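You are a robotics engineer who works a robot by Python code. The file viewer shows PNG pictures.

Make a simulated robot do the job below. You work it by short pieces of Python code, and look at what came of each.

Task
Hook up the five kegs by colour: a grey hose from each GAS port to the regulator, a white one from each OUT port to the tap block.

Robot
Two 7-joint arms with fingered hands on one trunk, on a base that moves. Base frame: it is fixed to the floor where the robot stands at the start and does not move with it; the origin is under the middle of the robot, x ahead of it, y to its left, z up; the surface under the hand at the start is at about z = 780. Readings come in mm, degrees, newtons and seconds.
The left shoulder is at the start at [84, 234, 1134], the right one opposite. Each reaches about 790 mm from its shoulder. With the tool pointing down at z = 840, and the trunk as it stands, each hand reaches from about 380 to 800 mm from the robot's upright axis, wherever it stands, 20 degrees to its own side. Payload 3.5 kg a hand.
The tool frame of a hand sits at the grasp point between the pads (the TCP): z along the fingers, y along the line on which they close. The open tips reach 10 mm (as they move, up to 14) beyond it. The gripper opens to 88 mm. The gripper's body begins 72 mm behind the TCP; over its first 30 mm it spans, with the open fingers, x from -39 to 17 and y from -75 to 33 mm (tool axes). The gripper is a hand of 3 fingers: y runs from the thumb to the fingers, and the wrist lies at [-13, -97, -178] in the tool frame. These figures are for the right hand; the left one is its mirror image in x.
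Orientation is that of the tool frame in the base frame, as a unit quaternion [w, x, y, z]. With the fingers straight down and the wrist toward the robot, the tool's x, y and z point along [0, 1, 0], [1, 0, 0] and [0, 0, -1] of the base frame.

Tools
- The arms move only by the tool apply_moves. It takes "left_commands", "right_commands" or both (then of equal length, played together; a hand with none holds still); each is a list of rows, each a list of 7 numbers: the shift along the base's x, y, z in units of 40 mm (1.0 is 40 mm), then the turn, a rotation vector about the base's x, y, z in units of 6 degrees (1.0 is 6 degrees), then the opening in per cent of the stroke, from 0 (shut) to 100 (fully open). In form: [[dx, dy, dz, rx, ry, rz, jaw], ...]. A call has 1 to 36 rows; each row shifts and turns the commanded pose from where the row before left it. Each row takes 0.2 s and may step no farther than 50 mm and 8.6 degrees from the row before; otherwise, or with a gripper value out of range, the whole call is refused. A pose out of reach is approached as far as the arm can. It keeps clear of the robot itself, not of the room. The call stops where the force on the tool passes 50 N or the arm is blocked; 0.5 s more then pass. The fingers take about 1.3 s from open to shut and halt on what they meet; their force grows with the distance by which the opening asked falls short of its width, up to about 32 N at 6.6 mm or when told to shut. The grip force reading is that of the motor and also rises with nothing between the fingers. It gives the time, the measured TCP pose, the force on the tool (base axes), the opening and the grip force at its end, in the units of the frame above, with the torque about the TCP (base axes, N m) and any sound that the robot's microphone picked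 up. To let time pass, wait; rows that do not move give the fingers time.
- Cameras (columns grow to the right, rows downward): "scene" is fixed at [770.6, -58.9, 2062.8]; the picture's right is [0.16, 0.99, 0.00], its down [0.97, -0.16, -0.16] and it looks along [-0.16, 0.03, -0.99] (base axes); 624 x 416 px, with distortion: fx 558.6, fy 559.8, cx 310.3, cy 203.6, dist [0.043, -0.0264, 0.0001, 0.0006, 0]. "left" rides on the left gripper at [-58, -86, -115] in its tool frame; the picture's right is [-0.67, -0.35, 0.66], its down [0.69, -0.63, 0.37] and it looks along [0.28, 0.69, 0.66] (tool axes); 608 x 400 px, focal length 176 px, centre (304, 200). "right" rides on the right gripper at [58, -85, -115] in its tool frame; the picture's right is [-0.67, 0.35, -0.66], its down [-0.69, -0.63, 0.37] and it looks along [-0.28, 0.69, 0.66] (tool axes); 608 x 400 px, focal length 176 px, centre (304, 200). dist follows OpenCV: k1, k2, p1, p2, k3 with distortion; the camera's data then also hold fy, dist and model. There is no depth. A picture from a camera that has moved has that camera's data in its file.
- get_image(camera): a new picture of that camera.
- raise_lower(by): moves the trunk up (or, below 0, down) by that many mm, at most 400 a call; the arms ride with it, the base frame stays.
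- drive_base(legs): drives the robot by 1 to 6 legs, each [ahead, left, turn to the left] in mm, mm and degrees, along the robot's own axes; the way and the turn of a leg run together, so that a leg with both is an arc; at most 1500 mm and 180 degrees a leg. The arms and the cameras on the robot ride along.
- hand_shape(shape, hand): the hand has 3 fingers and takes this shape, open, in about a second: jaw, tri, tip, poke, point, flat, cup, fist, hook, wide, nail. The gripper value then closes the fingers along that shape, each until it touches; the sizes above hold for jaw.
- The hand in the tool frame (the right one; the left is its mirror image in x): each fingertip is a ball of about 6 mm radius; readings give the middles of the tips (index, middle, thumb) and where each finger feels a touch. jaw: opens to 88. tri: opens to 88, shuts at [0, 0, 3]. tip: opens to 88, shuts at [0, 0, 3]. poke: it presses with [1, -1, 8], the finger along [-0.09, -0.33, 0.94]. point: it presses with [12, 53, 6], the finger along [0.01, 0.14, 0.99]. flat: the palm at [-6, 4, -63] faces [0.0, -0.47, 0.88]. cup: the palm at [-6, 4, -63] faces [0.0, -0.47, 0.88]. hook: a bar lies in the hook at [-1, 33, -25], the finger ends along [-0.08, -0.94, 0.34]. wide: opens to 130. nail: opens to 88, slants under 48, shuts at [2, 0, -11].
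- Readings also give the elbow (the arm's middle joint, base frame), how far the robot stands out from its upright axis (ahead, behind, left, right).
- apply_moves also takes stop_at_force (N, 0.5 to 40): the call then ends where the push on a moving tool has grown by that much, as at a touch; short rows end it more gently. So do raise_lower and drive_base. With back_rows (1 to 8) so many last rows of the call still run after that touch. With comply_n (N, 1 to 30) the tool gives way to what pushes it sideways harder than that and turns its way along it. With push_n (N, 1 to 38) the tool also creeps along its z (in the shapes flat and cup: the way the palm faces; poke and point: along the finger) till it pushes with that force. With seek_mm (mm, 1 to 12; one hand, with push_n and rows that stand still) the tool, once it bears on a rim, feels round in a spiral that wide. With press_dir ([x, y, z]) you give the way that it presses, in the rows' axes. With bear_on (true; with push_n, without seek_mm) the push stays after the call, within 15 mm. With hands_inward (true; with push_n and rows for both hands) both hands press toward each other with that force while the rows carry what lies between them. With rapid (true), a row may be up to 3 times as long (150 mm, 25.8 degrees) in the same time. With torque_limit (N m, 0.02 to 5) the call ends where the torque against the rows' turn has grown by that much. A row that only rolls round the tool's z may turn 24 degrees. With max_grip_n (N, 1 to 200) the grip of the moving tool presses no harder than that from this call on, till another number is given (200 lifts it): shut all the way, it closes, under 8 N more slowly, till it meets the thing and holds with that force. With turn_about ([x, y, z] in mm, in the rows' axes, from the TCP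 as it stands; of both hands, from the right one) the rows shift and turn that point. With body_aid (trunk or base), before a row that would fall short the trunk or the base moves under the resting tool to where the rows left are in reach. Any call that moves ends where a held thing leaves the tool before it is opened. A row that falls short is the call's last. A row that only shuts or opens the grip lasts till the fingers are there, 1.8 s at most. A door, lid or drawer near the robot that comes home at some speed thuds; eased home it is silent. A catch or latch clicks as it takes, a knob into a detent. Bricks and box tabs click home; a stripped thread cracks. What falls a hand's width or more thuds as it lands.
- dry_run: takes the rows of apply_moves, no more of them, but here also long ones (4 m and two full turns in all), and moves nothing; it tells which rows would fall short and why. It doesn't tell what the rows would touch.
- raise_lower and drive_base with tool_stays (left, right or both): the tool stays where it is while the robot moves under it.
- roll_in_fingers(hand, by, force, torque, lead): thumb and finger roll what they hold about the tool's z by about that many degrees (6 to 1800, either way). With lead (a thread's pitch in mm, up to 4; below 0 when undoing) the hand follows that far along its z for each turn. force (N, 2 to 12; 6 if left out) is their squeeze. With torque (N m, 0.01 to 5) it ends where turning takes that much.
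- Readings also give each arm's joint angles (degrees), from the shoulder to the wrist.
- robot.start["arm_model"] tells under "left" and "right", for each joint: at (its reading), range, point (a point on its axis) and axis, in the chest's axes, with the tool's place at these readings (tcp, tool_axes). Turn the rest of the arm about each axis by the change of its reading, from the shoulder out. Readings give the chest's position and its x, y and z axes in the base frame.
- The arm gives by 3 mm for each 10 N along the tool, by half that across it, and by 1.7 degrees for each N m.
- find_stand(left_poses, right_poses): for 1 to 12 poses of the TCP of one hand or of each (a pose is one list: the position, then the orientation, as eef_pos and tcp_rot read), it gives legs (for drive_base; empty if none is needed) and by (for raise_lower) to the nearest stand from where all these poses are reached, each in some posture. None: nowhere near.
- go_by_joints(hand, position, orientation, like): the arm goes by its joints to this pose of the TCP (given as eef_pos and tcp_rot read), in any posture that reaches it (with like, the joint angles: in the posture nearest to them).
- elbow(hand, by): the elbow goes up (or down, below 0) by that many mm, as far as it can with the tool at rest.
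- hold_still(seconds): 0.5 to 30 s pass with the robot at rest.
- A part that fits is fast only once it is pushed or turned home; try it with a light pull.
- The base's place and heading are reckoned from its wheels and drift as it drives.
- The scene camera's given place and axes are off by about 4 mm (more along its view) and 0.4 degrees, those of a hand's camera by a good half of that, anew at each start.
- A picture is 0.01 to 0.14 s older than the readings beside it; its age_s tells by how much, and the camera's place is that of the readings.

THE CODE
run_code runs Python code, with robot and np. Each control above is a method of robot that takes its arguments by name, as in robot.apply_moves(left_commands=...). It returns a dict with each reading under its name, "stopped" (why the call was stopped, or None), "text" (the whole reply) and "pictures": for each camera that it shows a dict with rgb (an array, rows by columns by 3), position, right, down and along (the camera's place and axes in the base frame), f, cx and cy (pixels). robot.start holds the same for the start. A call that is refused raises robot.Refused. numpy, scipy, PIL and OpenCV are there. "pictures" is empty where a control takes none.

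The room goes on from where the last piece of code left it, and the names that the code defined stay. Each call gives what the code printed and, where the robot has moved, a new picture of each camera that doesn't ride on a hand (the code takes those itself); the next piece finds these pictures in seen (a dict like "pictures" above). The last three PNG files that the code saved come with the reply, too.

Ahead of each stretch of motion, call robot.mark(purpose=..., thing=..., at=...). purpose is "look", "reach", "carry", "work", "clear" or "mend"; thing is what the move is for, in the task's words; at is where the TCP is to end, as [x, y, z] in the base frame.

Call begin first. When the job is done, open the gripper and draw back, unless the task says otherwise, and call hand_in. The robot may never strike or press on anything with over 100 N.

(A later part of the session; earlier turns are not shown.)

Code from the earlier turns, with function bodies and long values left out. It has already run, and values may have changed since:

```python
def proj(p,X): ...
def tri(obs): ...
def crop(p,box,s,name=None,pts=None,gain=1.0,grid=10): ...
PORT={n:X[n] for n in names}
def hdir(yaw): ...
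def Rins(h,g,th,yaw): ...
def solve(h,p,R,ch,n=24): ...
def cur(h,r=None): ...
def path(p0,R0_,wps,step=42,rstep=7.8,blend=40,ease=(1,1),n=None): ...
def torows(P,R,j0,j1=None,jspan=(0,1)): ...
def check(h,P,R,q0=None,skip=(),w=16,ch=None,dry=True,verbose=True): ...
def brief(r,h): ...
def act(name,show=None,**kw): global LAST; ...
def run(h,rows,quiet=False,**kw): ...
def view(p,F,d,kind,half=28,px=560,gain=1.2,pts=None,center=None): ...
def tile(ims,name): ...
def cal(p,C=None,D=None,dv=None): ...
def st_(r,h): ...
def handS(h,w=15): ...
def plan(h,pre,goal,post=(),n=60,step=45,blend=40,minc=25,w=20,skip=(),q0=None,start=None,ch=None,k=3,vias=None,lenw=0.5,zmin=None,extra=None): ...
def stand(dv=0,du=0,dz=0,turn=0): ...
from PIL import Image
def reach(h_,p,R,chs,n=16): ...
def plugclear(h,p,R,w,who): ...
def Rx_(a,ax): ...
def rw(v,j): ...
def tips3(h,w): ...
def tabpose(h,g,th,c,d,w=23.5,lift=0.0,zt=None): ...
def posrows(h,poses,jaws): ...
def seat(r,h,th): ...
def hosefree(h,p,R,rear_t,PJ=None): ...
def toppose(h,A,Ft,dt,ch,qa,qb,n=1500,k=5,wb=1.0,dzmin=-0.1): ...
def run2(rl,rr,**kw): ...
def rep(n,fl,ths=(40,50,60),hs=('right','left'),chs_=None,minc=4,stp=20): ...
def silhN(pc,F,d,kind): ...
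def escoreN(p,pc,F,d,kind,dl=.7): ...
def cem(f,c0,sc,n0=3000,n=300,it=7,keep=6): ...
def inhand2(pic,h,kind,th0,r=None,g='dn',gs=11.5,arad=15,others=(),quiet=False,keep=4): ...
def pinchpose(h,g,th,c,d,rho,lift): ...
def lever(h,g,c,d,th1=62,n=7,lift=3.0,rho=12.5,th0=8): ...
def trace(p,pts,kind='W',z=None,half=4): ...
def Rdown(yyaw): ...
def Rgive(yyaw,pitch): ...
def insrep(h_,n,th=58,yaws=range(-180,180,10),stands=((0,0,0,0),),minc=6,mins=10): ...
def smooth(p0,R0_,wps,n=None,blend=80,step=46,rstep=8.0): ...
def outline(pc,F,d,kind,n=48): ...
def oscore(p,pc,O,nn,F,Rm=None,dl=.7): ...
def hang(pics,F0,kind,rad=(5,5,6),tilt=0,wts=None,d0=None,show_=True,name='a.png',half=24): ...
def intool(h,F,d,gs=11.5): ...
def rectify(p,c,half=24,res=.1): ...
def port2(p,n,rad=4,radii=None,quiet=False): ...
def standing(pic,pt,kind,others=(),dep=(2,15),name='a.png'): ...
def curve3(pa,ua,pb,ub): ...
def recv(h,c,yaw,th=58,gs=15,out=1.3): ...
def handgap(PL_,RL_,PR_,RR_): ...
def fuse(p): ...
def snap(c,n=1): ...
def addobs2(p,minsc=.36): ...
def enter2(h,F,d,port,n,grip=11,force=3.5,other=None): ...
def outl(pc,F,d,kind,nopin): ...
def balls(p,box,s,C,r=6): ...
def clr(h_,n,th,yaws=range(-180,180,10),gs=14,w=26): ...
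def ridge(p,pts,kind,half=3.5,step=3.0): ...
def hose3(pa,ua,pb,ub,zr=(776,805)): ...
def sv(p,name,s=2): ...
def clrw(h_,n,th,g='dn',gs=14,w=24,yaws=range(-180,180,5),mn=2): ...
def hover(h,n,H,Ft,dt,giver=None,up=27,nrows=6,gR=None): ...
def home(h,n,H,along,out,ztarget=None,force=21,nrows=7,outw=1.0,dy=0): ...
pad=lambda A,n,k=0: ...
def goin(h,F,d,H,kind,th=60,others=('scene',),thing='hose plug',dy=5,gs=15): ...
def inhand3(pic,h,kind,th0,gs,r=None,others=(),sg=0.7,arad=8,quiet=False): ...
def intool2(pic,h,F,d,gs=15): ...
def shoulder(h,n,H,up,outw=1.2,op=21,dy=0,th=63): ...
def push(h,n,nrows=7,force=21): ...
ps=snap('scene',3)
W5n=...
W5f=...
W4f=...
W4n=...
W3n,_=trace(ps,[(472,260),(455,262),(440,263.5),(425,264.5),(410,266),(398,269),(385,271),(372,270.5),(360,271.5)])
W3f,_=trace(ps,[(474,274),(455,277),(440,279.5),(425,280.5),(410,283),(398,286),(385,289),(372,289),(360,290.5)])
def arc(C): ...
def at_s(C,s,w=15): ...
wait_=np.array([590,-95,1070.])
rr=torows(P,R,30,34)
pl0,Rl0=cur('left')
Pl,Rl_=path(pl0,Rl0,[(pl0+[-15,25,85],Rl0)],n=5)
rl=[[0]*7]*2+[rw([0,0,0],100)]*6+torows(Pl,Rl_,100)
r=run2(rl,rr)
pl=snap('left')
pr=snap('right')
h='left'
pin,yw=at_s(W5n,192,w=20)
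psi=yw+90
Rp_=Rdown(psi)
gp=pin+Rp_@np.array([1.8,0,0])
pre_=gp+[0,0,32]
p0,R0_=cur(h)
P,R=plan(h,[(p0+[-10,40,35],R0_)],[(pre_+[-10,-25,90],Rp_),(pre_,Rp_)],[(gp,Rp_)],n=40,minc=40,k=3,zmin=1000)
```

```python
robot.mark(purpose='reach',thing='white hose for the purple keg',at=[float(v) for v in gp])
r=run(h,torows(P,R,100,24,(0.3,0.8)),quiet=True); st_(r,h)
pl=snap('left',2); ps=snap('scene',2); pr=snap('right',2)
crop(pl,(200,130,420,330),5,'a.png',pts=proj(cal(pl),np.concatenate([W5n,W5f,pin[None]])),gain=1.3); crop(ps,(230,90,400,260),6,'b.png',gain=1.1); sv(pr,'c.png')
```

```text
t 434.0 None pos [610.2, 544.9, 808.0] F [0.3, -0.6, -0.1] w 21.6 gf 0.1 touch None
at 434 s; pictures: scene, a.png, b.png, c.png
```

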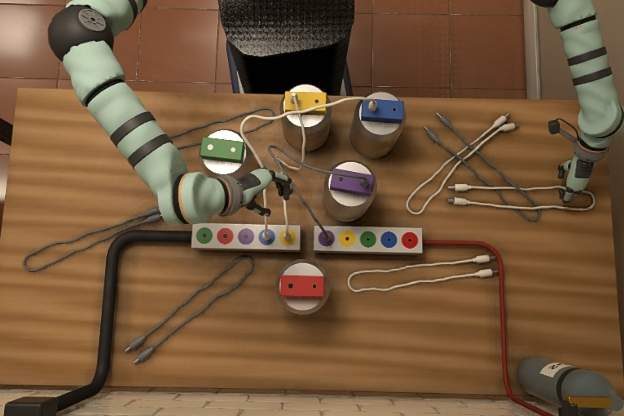

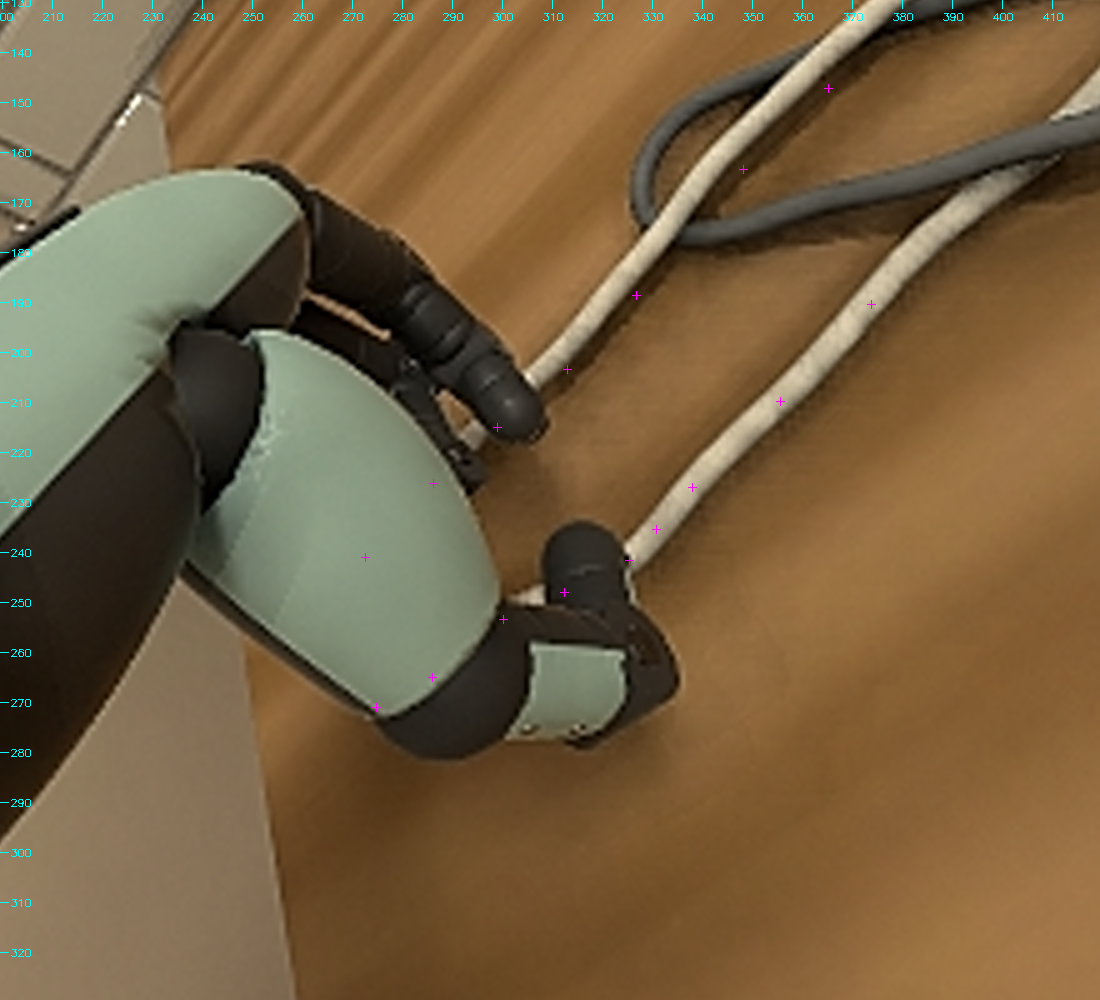

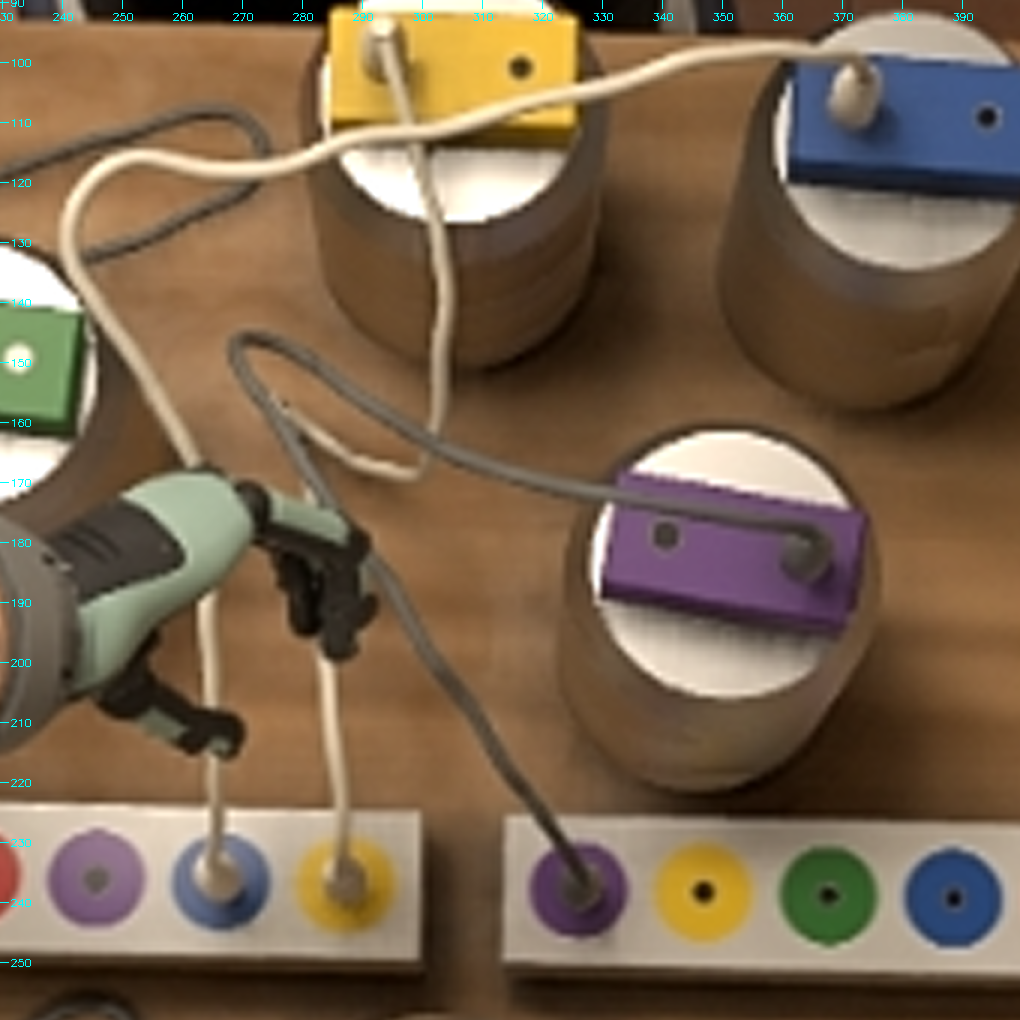

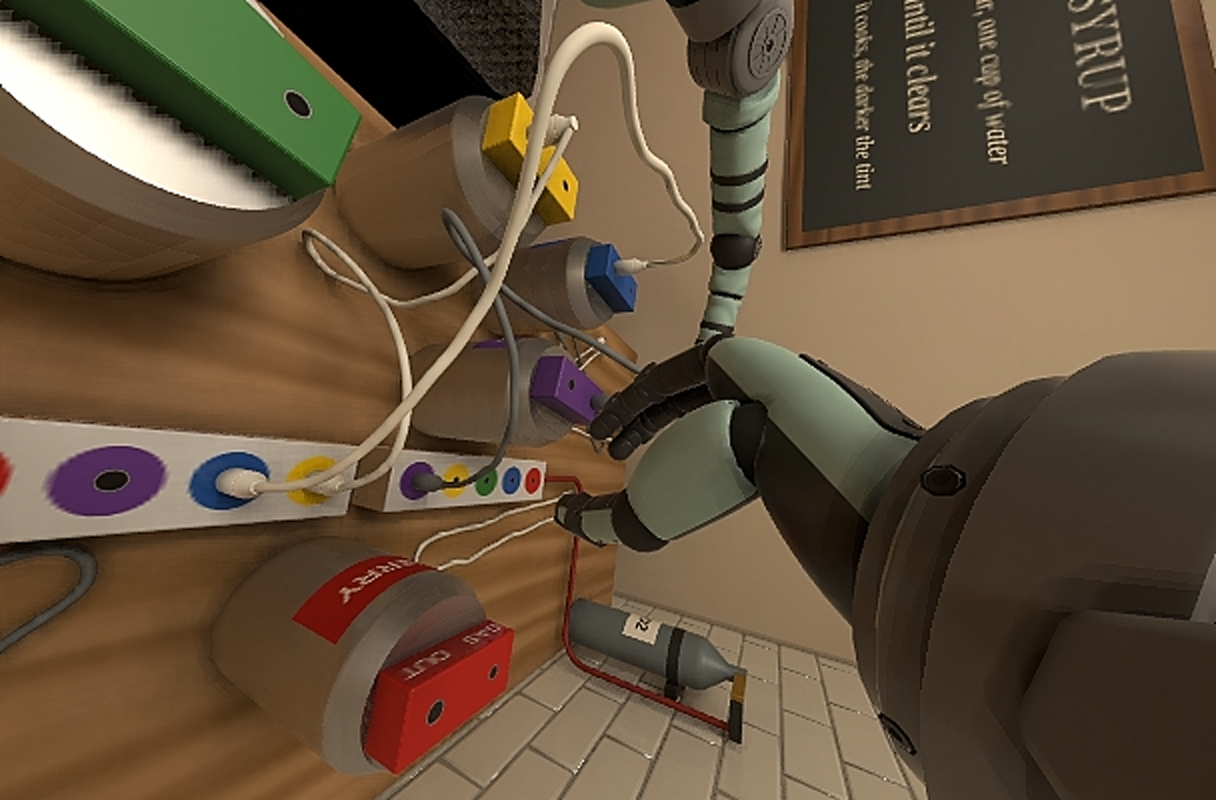

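```python
def pinch(h,gp,op=24):
    p0=cur(h)[0]; v=gp+[0,0,9]-p0
    r=run(h,[rw(v*.55,op),rw(v*.45,op)],quiet=True)
    r=run(h,[rw([0,0,-3],op)]*5,quiet=True,stop_at_force=2.5); st_(r,h)
    if not r['stopped']: print('no contact'); return r
    r=run(h,[rw([0,0,0],0)],quiet=True,push_n=3,max_grip_n=12); st_(r,h); print(r[h+'_fingertips']); return r
r=pinch('left',gp)
pl=snap('left'); crop(pl,(250,170,380,300),6,'a.png',gain=1.5)
ua=[(364,182),(365,178),(355,176),(342,174.5),(330,172),(315,168.5),(301,162),(290,155),(280,148),(272,146),(269,149),(274,157),(282,170),(293,186),(303,201),(315,219),(326,235)]
ub=[(318,185),(305,177),(290,169),(270,158),(253,146),(238,130),(226,112),(222,108),(224,118),(236,133),(250,152),(257,180),(256,210),(248,232),(232,240)]
G5c=curve3(ps,ua[:11],pr,ub[:8]); print(G5c.round()); G5d=curve3(ps,ua[9:],pr,ub[7:]); print(G5d.round())
```

```text
t 436.3 stopped in row 5 (left hand): the force on the tool changed by as much as was asked; the commanded pose now lies on the row's line, as far along as the tool got pos [609.6, 543.7, 774.9] F [-0.6, -0.6, 1.1] w 21.7 gf 0.0 touch [[-4.7, 13.7, -5.2], None, None] 
t 438.4 None pos [610.0, 544.7, 776.8] F [0.9, 0.6, 2.3] w 0.0 gf 11.5 touch [[-6.3, 4.9, -4.4], None, [2.3, -4.3, -3.8]] 
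[[-3.9, 5.3, -10.6], [6.9, -2.9, -44.4], [-1.4, -8.9, -10.9]]
[[ 541.   -2. 1051.    0.]
 [ 531.  -14. 1037.    0.]
 [ 521.  -21. 1017.    0.]
 [ 507.  -32.  991.    0.]
 [ 491.  -42.  969.    0.]
 [ 473.  -57.  957.    0.]
 [ 458.  -78.  957.    0.]
 [ 456.  -83.  956.    0.]]
[[456. -83. 957.   0.]
 [471. -87. 965.   0.]
 [488. -81. 979.   0.]
 [509. -74. 994.   0.]
 [540. -60. 994.   0.]
 [579. -41. 978.   0.]
 [615. -22. 948.   0.]
 [636.  -7. 898.   0.]]
at 438 s; pictures: scene, a.png
```

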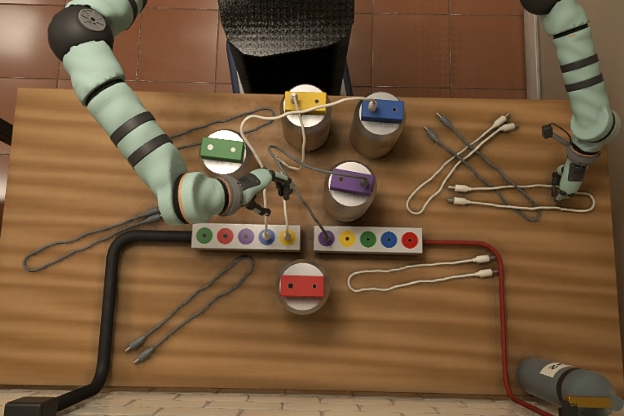

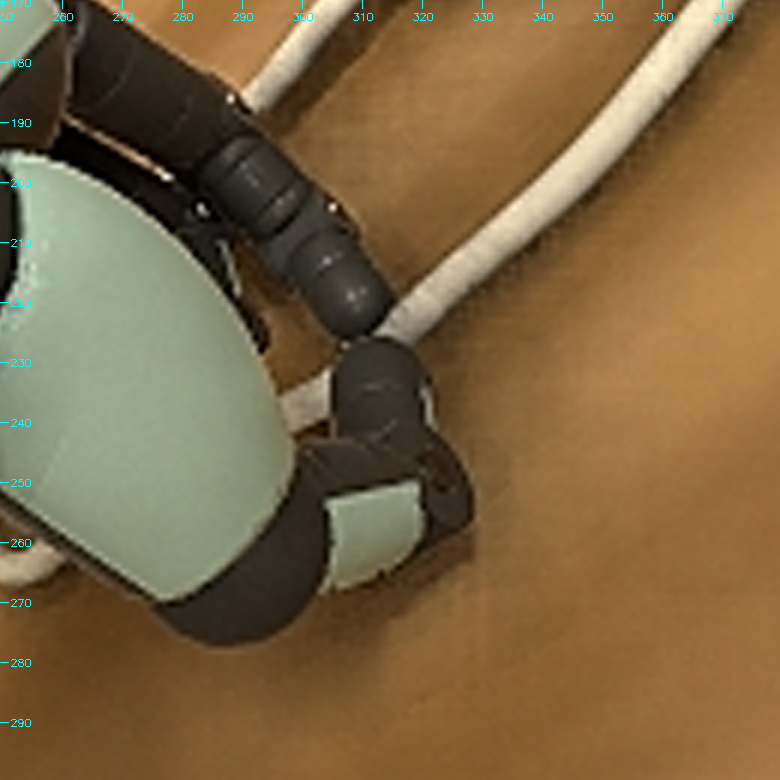

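```python
h='left'; p0,R0_=cur(h)
wps=[(p0+[0,8,60],R0_),(np.array([605,570,930.]),Rgive(-12,5)),(np.array([590,545,1060.]),Rgive(-15,15)),(np.array([570,500,1150.]),Rgive(-25,25))]
P,R=smooth(p0,R0_,wps,n=22); Q,_=check(h,P,R)
F1=np.array([514,50,1028.]); psi=-85; gl=F1-31*hdir(psi+90)+[0,0,345]
P2,R2=smooth(P[-1],R[-1],[(np.array([530,400,1330.]),Rgive(-45,38)),(gl,Rgive(psi,42))],blend=120); check(h,P2,R2,q0=Q[-1],dry=False)
robot.mark(purpose='carry',thing='white hose to the purple keg OUT port',at=[float(v) for v in gl])
r=run(h,torows(P,R,0),quiet=True); st_(r,h); print(r['left_fingertips'])
pl=snap('left'); ps=snap('scene'); pr=snap('right'); sv(pl,'a.png'); crop(ps,(400,60,624,260),5,'b.png')
```

```text
rows 22 hand clear (2.2, 'table', [-2.0, -21.0, -16.0]) at 0 | sim err 0 margin 12 arm clear 135@0 minJ6 47 end [ 76. 103. -46.  71. 152. -67. -19.] elbow [ 165.  518. 1171.]
  dry: every row is in reach
rows 20 hand clear (333.1, 'plugbO', [-2.0, -21.0, -16.0]) at 14 | sim err 0 margin 4 arm clear 130@19 minJ6 67 end [116.  57. -39.  72. 159. -79.  -1.] elbow [ 341.  366. 1223.]
t 443.8 None pos [567.8, 499.2, 1147.9] F [0.2, 0.6, 0.0] w 0.0 gf 12.2 touch None 
[[-3.9, 5.3, -10.6], [6.9, -1.9, -49.1], [-1.4, -8.9, -10.9]]
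at 445 s; pictures: scene, a.png, b.png
```

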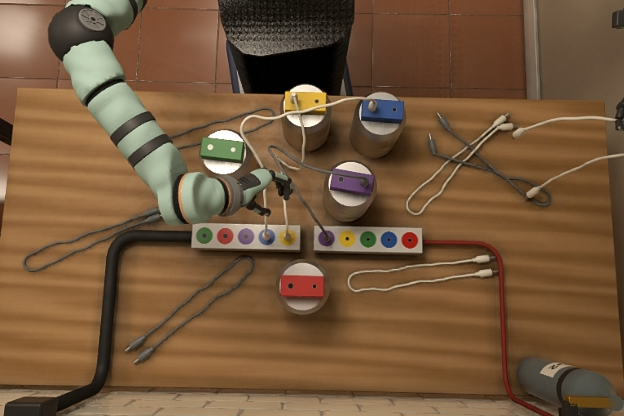

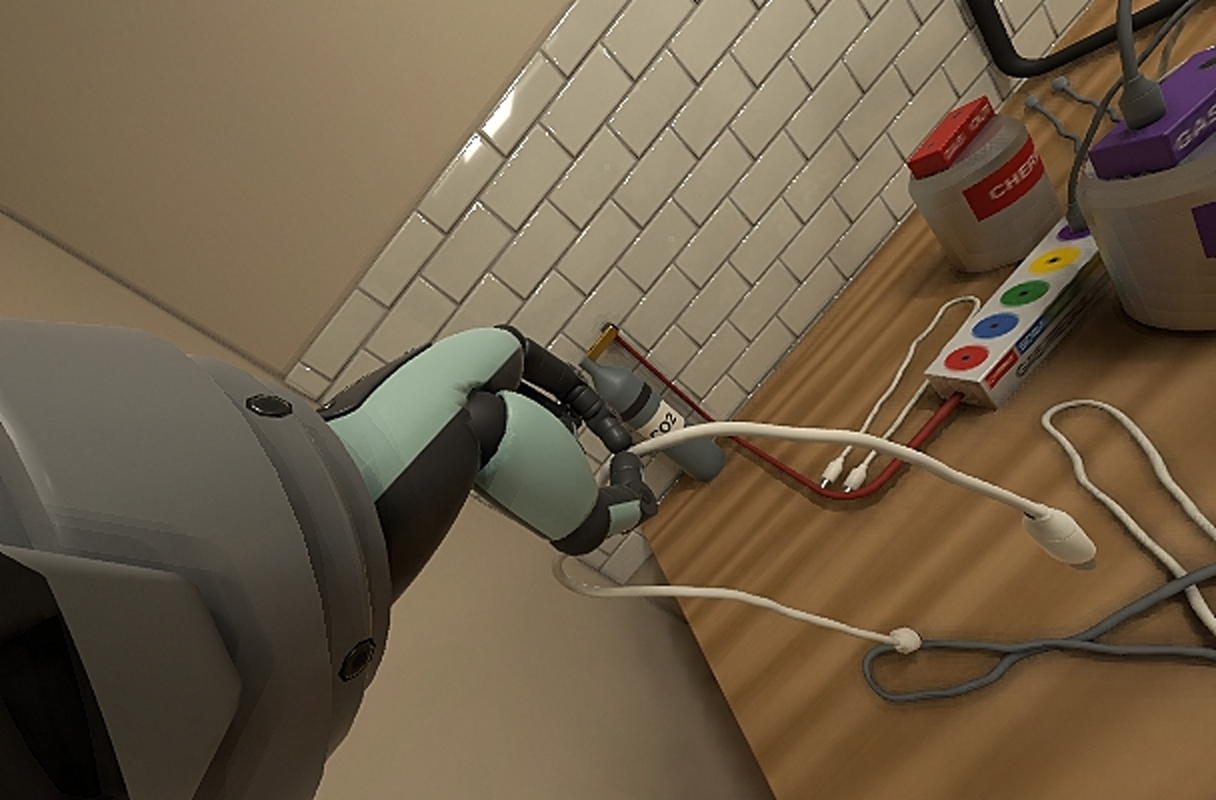

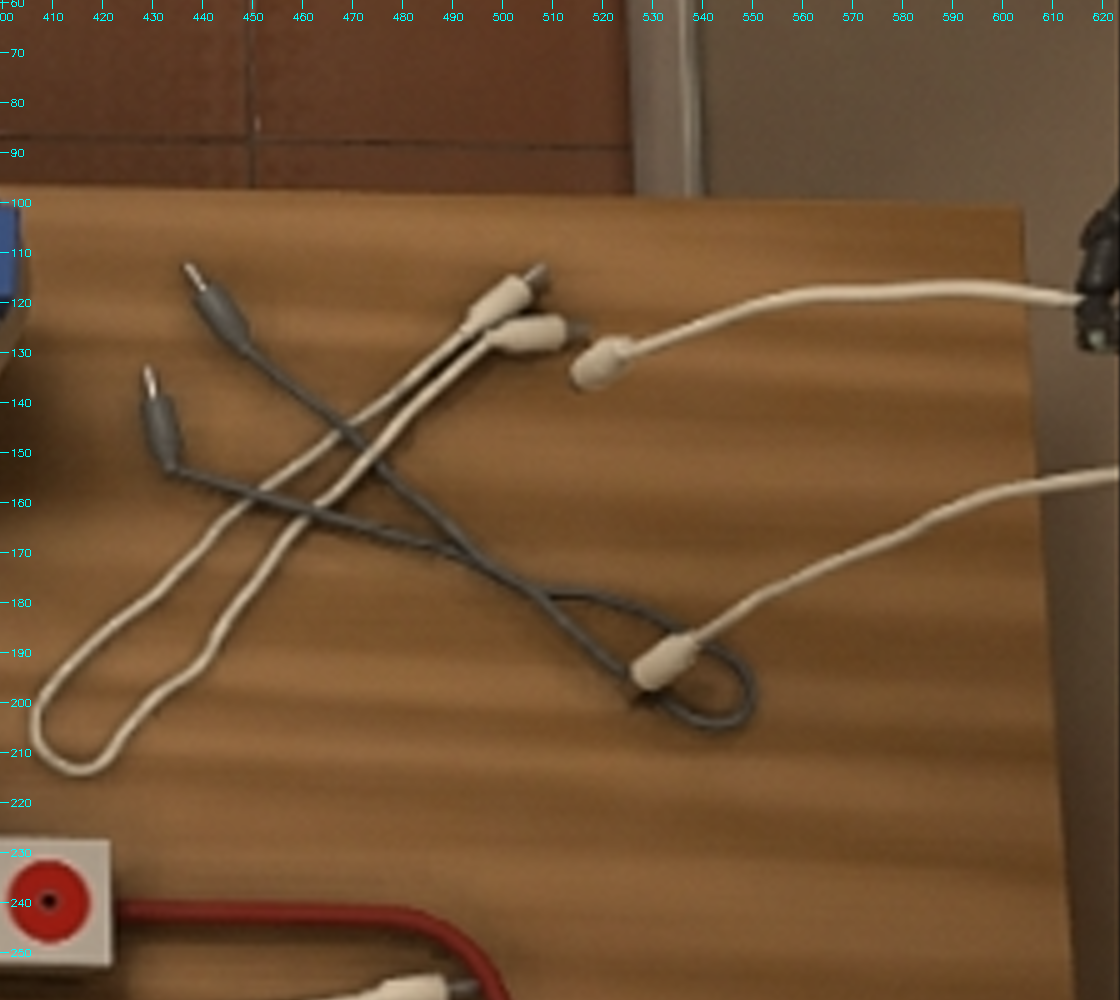

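```python
pt=cur('left')[0]
Xl,res=tri([(cal(ps),(532,192)),(cal(pl),(452,319))]); print((Xl-pt).round(),res); Xs,res=tri([(cal(ps),(520,132)),(cal(pl),(530,267))]); print((Xs-pt).round(),res)
h='left'; p0,R0_=cur(h)
for psi,pit in ((-75,42),(-75,30),(-70,50),(-75,60)):
    gl=F1-31*hdir(psi+90)+[0,0,345]; P2,R2=smooth(p0,R0_,[(np.array([535,410,1320.]),Rgive(-42,min(pit,38))),(gl,Rgive(psi,pit))],blend=120); print(psi,pit,end=' '); check(h,P2,R2,dry=False)
h='right'; H=30; pg,Rg=recv(h,F1,H,th=60); pg=pg-5*Rg[:,1]; pre_=pg-36*hdir(H)+[0,0,40]
p0,R0_=cur(h); PRr,RRr=path(p0,R0_,[(np.array([555,-55,1135.]),R0_),(np.array([495,5,1125.]),Rg),(pre_,Rg)],step=30,blend=40); 
Pq,Rq=path(pre_,Rg,[(pg,Rg),recv(h,PORT['pO']+[0,0,5],H,th=63)],step=20); check(h,np.concatenate([PRr,Pq[1:]]),np.concatenate([RRr,Rq[1:]]),w=30,skip=('pO',))
S=handS(h,30)
for psi in (-75,-65):
    sp=F1+123*hdir(psi-90)+[0,0,160]; pts=sp+np.array([[0,0,-15],[0,0,10],[0,0,35],[0,0,80]])
    print(psi,[round(np.min(np.linalg.norm((S[:,:3]@Rg.T+p)[:,None]-pts[None],axis=2)-S[:,3:4])-7) for p in (pre_,pg)])
```

```text
[  50.  -22. -335.] [array([0., 0.]), array([ 0.1, -0. ])]
[ -55.  -90. -171.] [array([-0.7, -0.6]), array([-2.9,  0.2])]
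-75 42 rows 21 hand clear (330.0, 'plugbO', [-2.0, -21.0, -16.0]) at 15 | sim err 0 margin 8 arm clear 135@20 minJ6 66 end [115.  60. -39.  81. 145. -69.   8.] elbow [ 332.  382. 1225.]
-75 30 rows 21 hand clear (335.1, 'plugbO', [-2.0, -21.0, -16.0]) at 15 | sim err 0 margin 11 arm clear 123@20 minJ6 66 end [123.  55. -41.  70. 148. -89.  15.] elbow [ 334.  348. 1254.]
-70 50 rows 21 hand clear (326.9, 'plugbO', [-2.0, -21.0, -16.0]) at 15 | sim err 0 margin 8 arm clear 143@20 minJ6 53 end [111.  65. -39.  91. 135. -53.  10.] elbow [ 322.  405. 1212.]
-75 60 rows 21 hand clear (316.0, 'plugbO', [-60.0, -89.0, -119.0]) at 21 | sim err 0 margin 7 arm clear 147@20 minJ6 42 end [103.  65. -35.  94. 140. -42.  -4.] elbow [ 327.  415. 1182.]
rows 17 hand clear (21.6, 'plugpG', [-10.0, 36.0, -17.0]) at 17 | sim err 0 margin 17 arm clear 96@16 minJ6 39 end [ 135.   41. -123.   87.   -9.   42.   56.] elbow [ 349. -268. 1272.]
  dry: every row is in reach
-75 [27, 73]
-65 [23, 60]
at 448 s; pictures: scene
```

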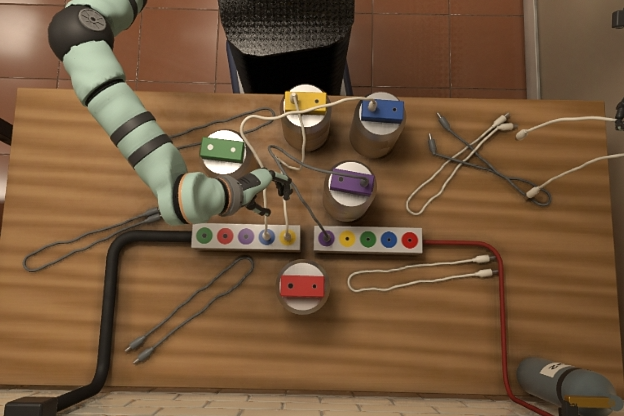

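```python
h='left'; p0,R0_=cur(h); psi,pit=-72,40; gl=np.array([486,72,1375.])
P2,R2=smooth(p0,R0_,[(np.array([552,440,1290.]),Rgive(-38,33)),(np.array([505,260,1372.]),Rgive(-55,38)),(gl,Rgive(psi,pit))],blend=120,n=27); check(h,P2,R2)
r=run(h,torows(P2,R2,0),quiet=True); brief(r,h)
act('hold_still',seconds=4)
PS=[];PR=[]
for i in range(4):
    PS.append(snap('scene')); PR.append(snap('right'))
sv(PR[0],'a.png'); Image.fromarray(np.hstack([crop(p,(290,90,400,200),3) for p in PS])).save('b.png')
```

```text
rows 27 hand clear (342.5, 'plugbO', [-2.0, -21.0, -16.0]) at 22 | sim err 0 margin 10 arm clear 139@26 minJ6 66 end [115.  63. -38.  80. 145. -74.  11.] elbow [ 322.  395. 1227.]
  dry: every row is in reach
left t 453.9 stopped None pos [488.9, 71.9, 1375.7] F [-0.2, -0.5, -0.3] T [0.04, 0.02, 0.02] w 0.0 gf 12.1 
   q [116.0, 64.0, -39.1, 80.3, 145.5, -73.6, 10.6] elbow [317.2, 393.3, 1229.7]
   left joints allow a turn about the tool's z of : [50.0, -130.0]
at 460 s; pictures: scene, a.png, b.png
```

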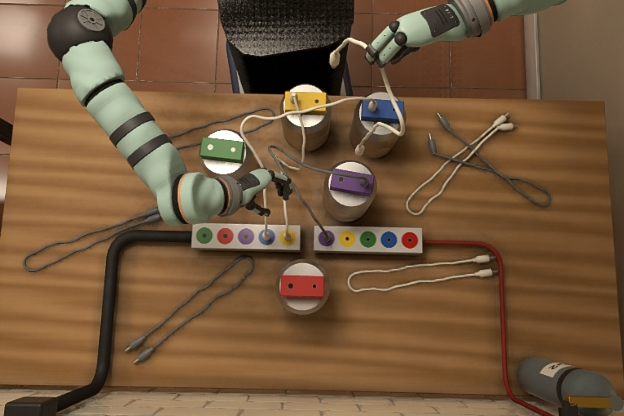

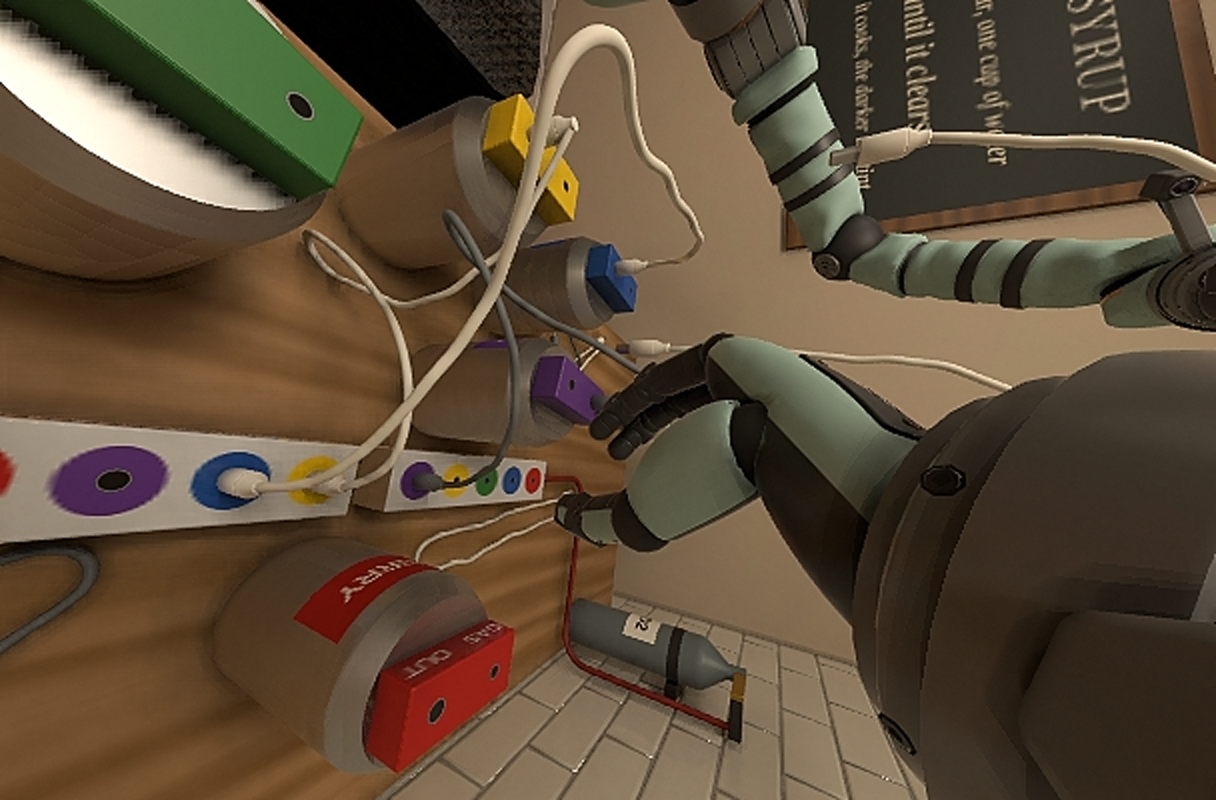

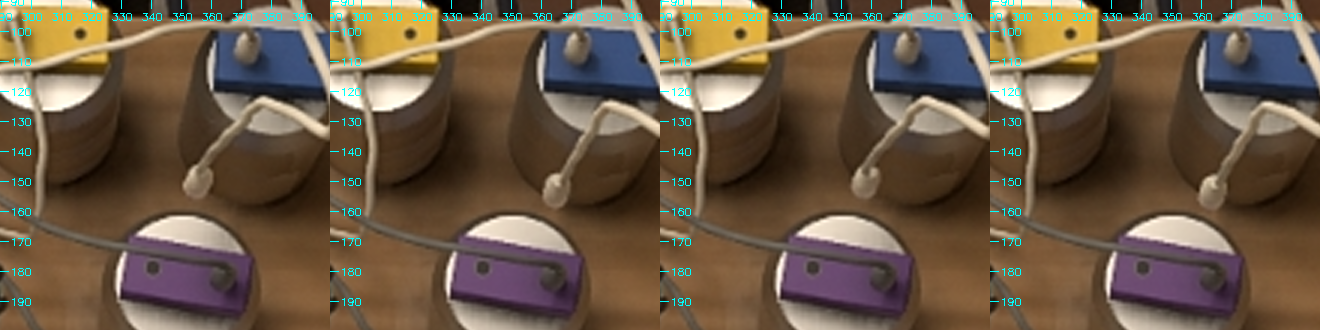

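```python
pt=cur('left')[0]
Xl,res=tri([(cal(PS[0]),(360.5,151.5)),(cal(PR[0]),(324,174))]); print(Xl.round(1),(Xl-pt).round(),res); Xs,res=tri([(cal(PS[0]),(333,58)),(cal(PR[0]),(443,73))]); print(Xs.round(),(Xs-pt).round(),res)
h='right'; H=30; F1=Xl-[0,0,12]; pg,Rg=recv(h,F1,H,th=60); pg=pg-5*Rg[:,1]; pre_=pg-40*hdir(H)+[0,0,32]
p0,R0_=cur(h); PRr,RRr=path(p0,R0_,[(np.array([555,-55,1130.]),R0_),(np.array([495,5,1120.]),Rg),(pre_,Rg)],step=26,blend=40); check(h,PRr,RRr,w=30)
S=handS(h,30); pts=Xs+np.array([[0,0,-28],[0,0,0],[0,0,30],[0,0,80]]); print([round(np.min(np.linalg.norm((S[:,:3]@R_.T+p)[:,None]-pts[None],axis=2)-S[:,3:4])-7) for p,R_ in zip(PRr,RRr)])
pts=Xl+np.array([[0,0,z] for z in range(-28,200,15)]); print([round(np.min(np.linalg.norm((S[:,:3]@R_.T+p)[:,None]-pts[None],axis=2)-S[:,3:4])-7) for p,R_ in zip(PRr,RRr)])
```

```text
[ 513.8   82.3 1030.2] [  25.   10. -345.] [array([-0.1, -0.5]), array([-0.1,  0.5])]
[ 396.   43. 1197.] [ -93.  -29. -178.] [array([0.4, 0.4]), array([ 0.4, -0.9])]
rows 11 hand clear (69.9, 'plugbO', [5.0, 36.0, -17.0]) at 11 | sim err 0 margin 18 arm clear 101@10 minJ6 35 end [ 150.   46. -123.  101.   -6.   35.   65.] elbow [ 297. -280. 1329.]
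  dry: every row is in reach
[183, 176, 162, 144, 122, 97, 72, 50, 31, 25, 28, 29]
[144, 138, 126, 111, 92, 73, 56, 44, 33, 25, 23, 24]
at 465 s; pictures: scene
```

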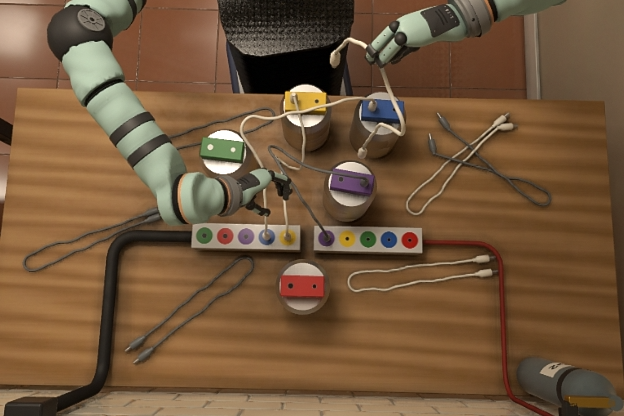

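```python
robot.mark(purpose='reach',thing='white hose plug for the purple keg',at=[float(v) for v in pg])
r=run(h,torows(PRr,RRr,34),quiet=True); st_(r,h)
act('hold_still',seconds=6)
def series(h,F0,kind,n=4,rad=(8,8,6),others=('scene',)):
    Fs=[]
    for i in range(n):
        pics=[snap(h)]+[snap(c) for c in others]; F,d=hang(pics,F0,kind,rad=rad,wts=[1]+[.6]*len(others)); Fs.append(F)
    Fs=np.array(Fs); print('mean',Fs.mean(0).round(1),'spread',np.ptp(Fs,axis=0).round(1)); return Fs.mean(0),pics
F,pics=series(h,F1,'W')
```

```text
t 467.8 None pos [477.3, 57.3, 1067.7] F [-0.2, 0.0, -0.3] w 30.1 gf 0.2 touch None 
front [ 512.    84.7 1015.2] d [0.0, 0.0, -1.0] scores [0.3, 0.37]
front [ 512.    84.7 1015.2] d [0.0, 0.0, -1.0] scores [0.31, 0.37]
front [ 512.    84.7 1015.1] d [0.0, 0.0, -1.0] scores [0.3, 0.37]
front [ 512.    84.7 1015.2] d [0.0, 0.0, -1.0] scores [0.3, 0.37]
mean [ 512.    84.7 1015.2] spread [0.  0.1 0. ]
at 474 s; pictures: scene, a.png
```

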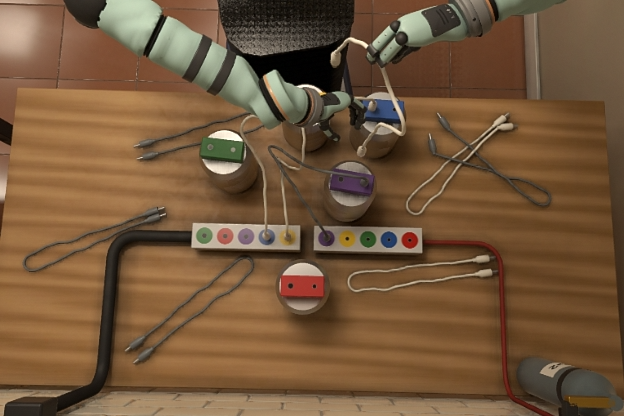

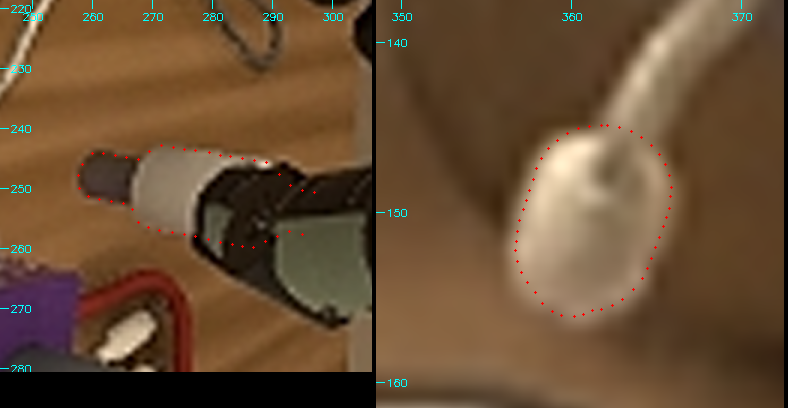

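```python
def goin(h,F,d,H,kind,th=60,others=('scene',),thing='hose plug',dy=5,gs=15,out=0.5):
    pg,Rg=recv(h,F,H,th=th,gs=gs,out=out); pg=pg-dy*Rg[:,1]-gs*np.array([d[0],d[1],0])
    p0,R0_=cur(h); P,R=path(p0,R0_,[(pg-12*hdir(H)+[0,0,3],Rg),(pg,Rg)],step=14,blend=15); check(h,P,R,w=30)
    robot.mark(purpose='reach',thing=thing,at=[float(v) for v in pg])
    r=run(h,torows(P,R,34),quiet=True); st_(r,h); print((cur(h)[0]-pg).round(1))
    pics=[snap(h)]+[snap(c) for c in others]; F2,d2=hang(pics,F,kind,rad=(3,3,3),tilt=3,wts=[1]+[.6]*len(others)); intool2(pics[0],h,F,d,15); goin.x=intool2(pics[0],h,F2,d2,15)
    return F2,d2
F,d=hang(pics,F,'W',rad=(2,2,2),tilt=4,wts=[1,.6])
F,d=goin(h,F,d,H,'W',thing='white hose plug for the purple keg')
```

```text
front [ 512.1   85.  1014.2] d [0.04, -0.0, -1.0] scores [0.31, 0.39]
rows 6 hand clear (45.1, 'plugpG', [2.0, -26.0, -16.0]) at 6 | sim err 0 margin 23 arm clear 93@5 minJ6 34 end [ 141.   40. -119.   93.  -10.   35.   66.] elbow [ 332. -257. 1296.]
  dry: every row is in reach
t 476.2 None pos [512.8, 78.2, 1030.9] F [0.8, 0.3, 0.0] w 30.1 gf 0.1 touch None 
[ 0.6 -1.5 -0.9]
front [ 513.7   85.1 1014.7] d [0.01, -0.01, -1.0] scores [0.31, 0.28]
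plug in tool: along 14.3 out 0.8 y 6.7 theta 62.1
plug in tool: along 13.9 out 2.6 y 5.8 theta 60.5
at 476 s; pictures: scene, a.png
```

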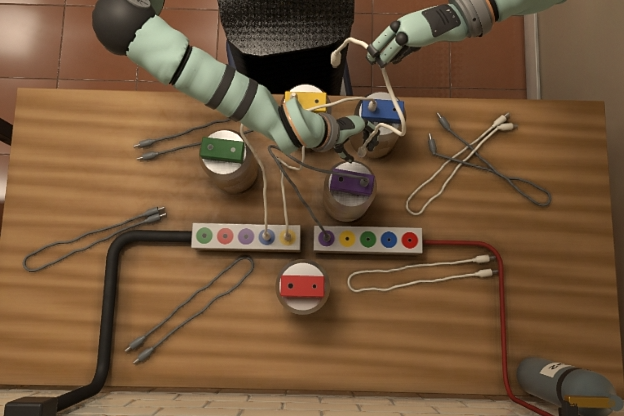

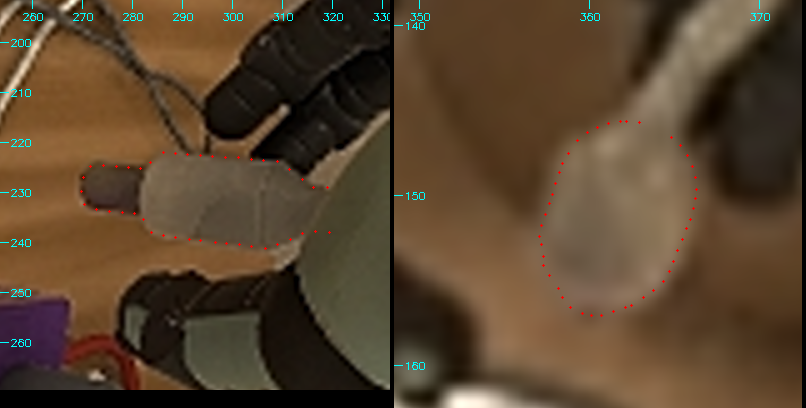

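```python
def closeon(h,H,kind,x,n,others=('scene',),th=61):
    al,ou,yy=x; v=(ou-0.8)*hdir(H)+np.clip(yy-5,-2,2)*cur(h)[1][:,1]*.7+[0,0,15.5-al]
    r=run(h,([rw(v,34)] if np.linalg.norm(v)>1.0 else [])+[rw([0,0,0],0)],quiet=True,max_grip_n=7); st_(r,h); seat(r,h,th)
    pics=[snap(h)]+[snap(c) for c in others]; F,d,Ft,dt=inhand3(pics[0],h,kind,th+1,15.5,others=pics[1:],sg=2)
    tile([view(p,F,d,kind) for p in pics],'a.png'); return F,d,Ft,dt
F,d,Ft,dt=closeon(h,H,'W',goin.x,'pO')
```

```text
t 478.0 None pos [514.2, 80.3, 1031.8] F [-1.1, 0.1, 0.6] w 9.5 gf 6.8 touch [[4.2, 9.1, 2.2], [-5.0, 6.0, -0.3], [0.1, -6.0, 2.1]] 
t 478.0 gf 6.8 w 9.5 centre [1.2 1.2] ridges -6.7 0.8 tips y [ 12.2   6.8 -10.1]
in hand: along 15.8 out -3.2 y 0.9 theta 67.3 side -0.7 score 0.387 | tip [516.   81.4 998.5] tilt 7.3
at 478 s; pictures: scene, a.png
```

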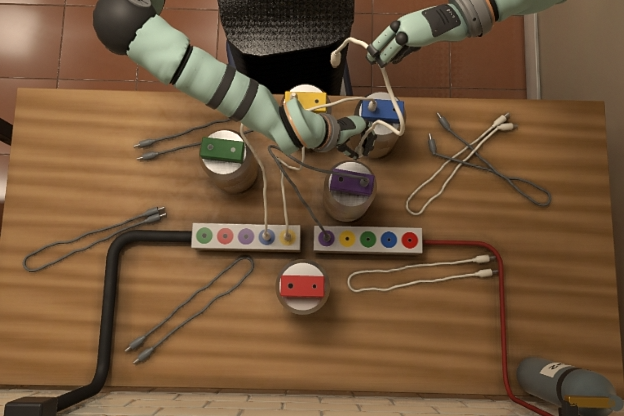

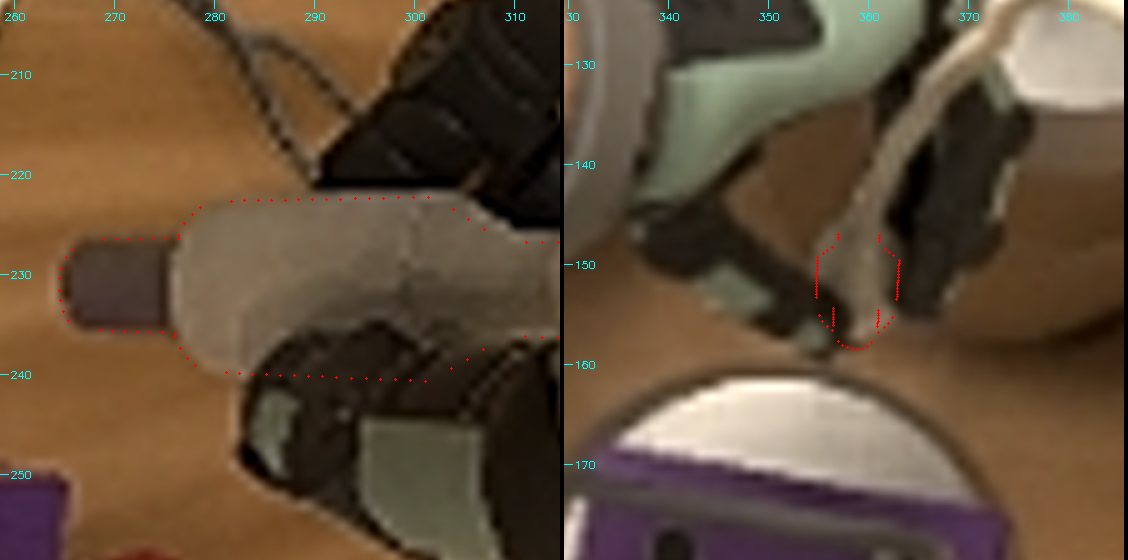

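```python
robot.mark(purpose='mend',thing='reseat the white plug in the fingers',at=[float(v) for v in cur(h)[0]])
r=run(h,[rw([0,0,0],24),rw(-1.7*hdir(H),24),rw([0,0,0],0)],quiet=True,max_grip_n=7); st_(r,h); seat(r,h,61)
pics=[snap(h),snap('scene')]; F,d,Ft,dt=inhand3(pics[0],h,'W',63,15.5,others=pics[1:],sg=2); tile([view(p,F,d,'W') for p in pics],'a.png')
```

```text
t 480.5 None pos [512.4, 78.5, 1033.3] F [0.2, -0.3, 0.1] w 9.5 gf 7.4 touch [[4.0, 3.9, 3.6], [-9.2, 6.1, 1.8], [-0.4, -7.7, 2.6]] 
t 480.5 gf 7.4 w 9.5 centre [-4.9 -0.4] ridges -5.0 1.5 tips y [  7.7  11.6 -12.1]
in hand: along 16.8 out 2.8 y 0.3 theta 65.7 side -0.3 score 0.449 | tip [518.7  83.2 998.8] tilt 5.7
at 481 s; pictures: scene, a.png
```

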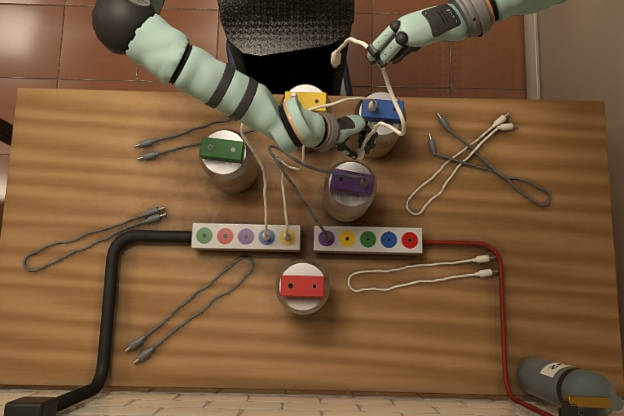

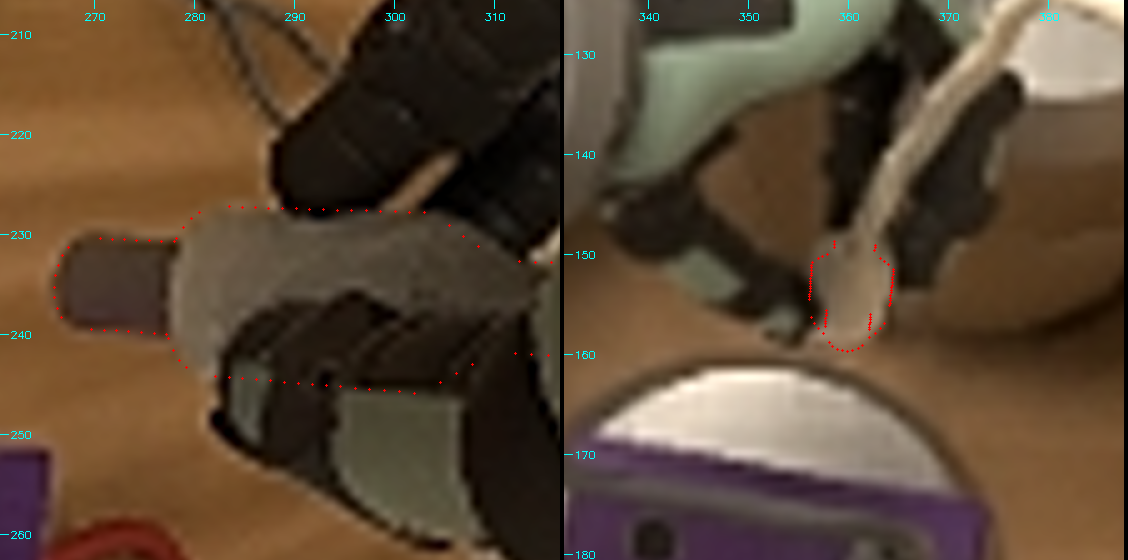

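```python
tip=F+15.5*d; gv=np.r_[(PORT['pO']-tip)[:2]-8*hdir(H)[:2],-30]; print(gv)
r=hover(h,'pO',H,Ft,dt,giver=gv,nrows=10); seat(r,h,65)
pr=snap('right',2); ps=snap('scene'); F,d,Ft,dt=inhand3(pr,h,'W',65,16.8); port=port2(pr,'pO'); print((F+15.5*d-port).round(1))
tile([view(pr,F,d,'W',pts=port[None],half=36),view(ps,F,d,'W',half=40)],'a.png'); sv(pr,'b.png')
```

```text
[ 23.3 -46.3 -30. ]
t 483.2 None pos [546.8, 39.9, 1019.9] F [0.6, -0.1, 0.6] w 9.1 gf 7.1 touch [[3.0, 4.0, 4.0], [-7.8, 5.5, 3.4], [-1.4, -7.5, 3.0]] 
t 483.2 gf 7.1 w 9.1 centre [-4.6 -0.9] ridges -4.8 1.7 tips y [  7.7   9.6 -12.1]
in hand: along 16.6 out 2.7 y -0.3 theta 66.2 side 0.1 score 0.301 | tip [550.   41.6 985.1] tilt 0.7
port pO off [-0.5 -0.7] radii [5.] score 0.47
[ 1.6  1.3 11.2]
at 484 s; pictures: scene, a.png, b.png
```

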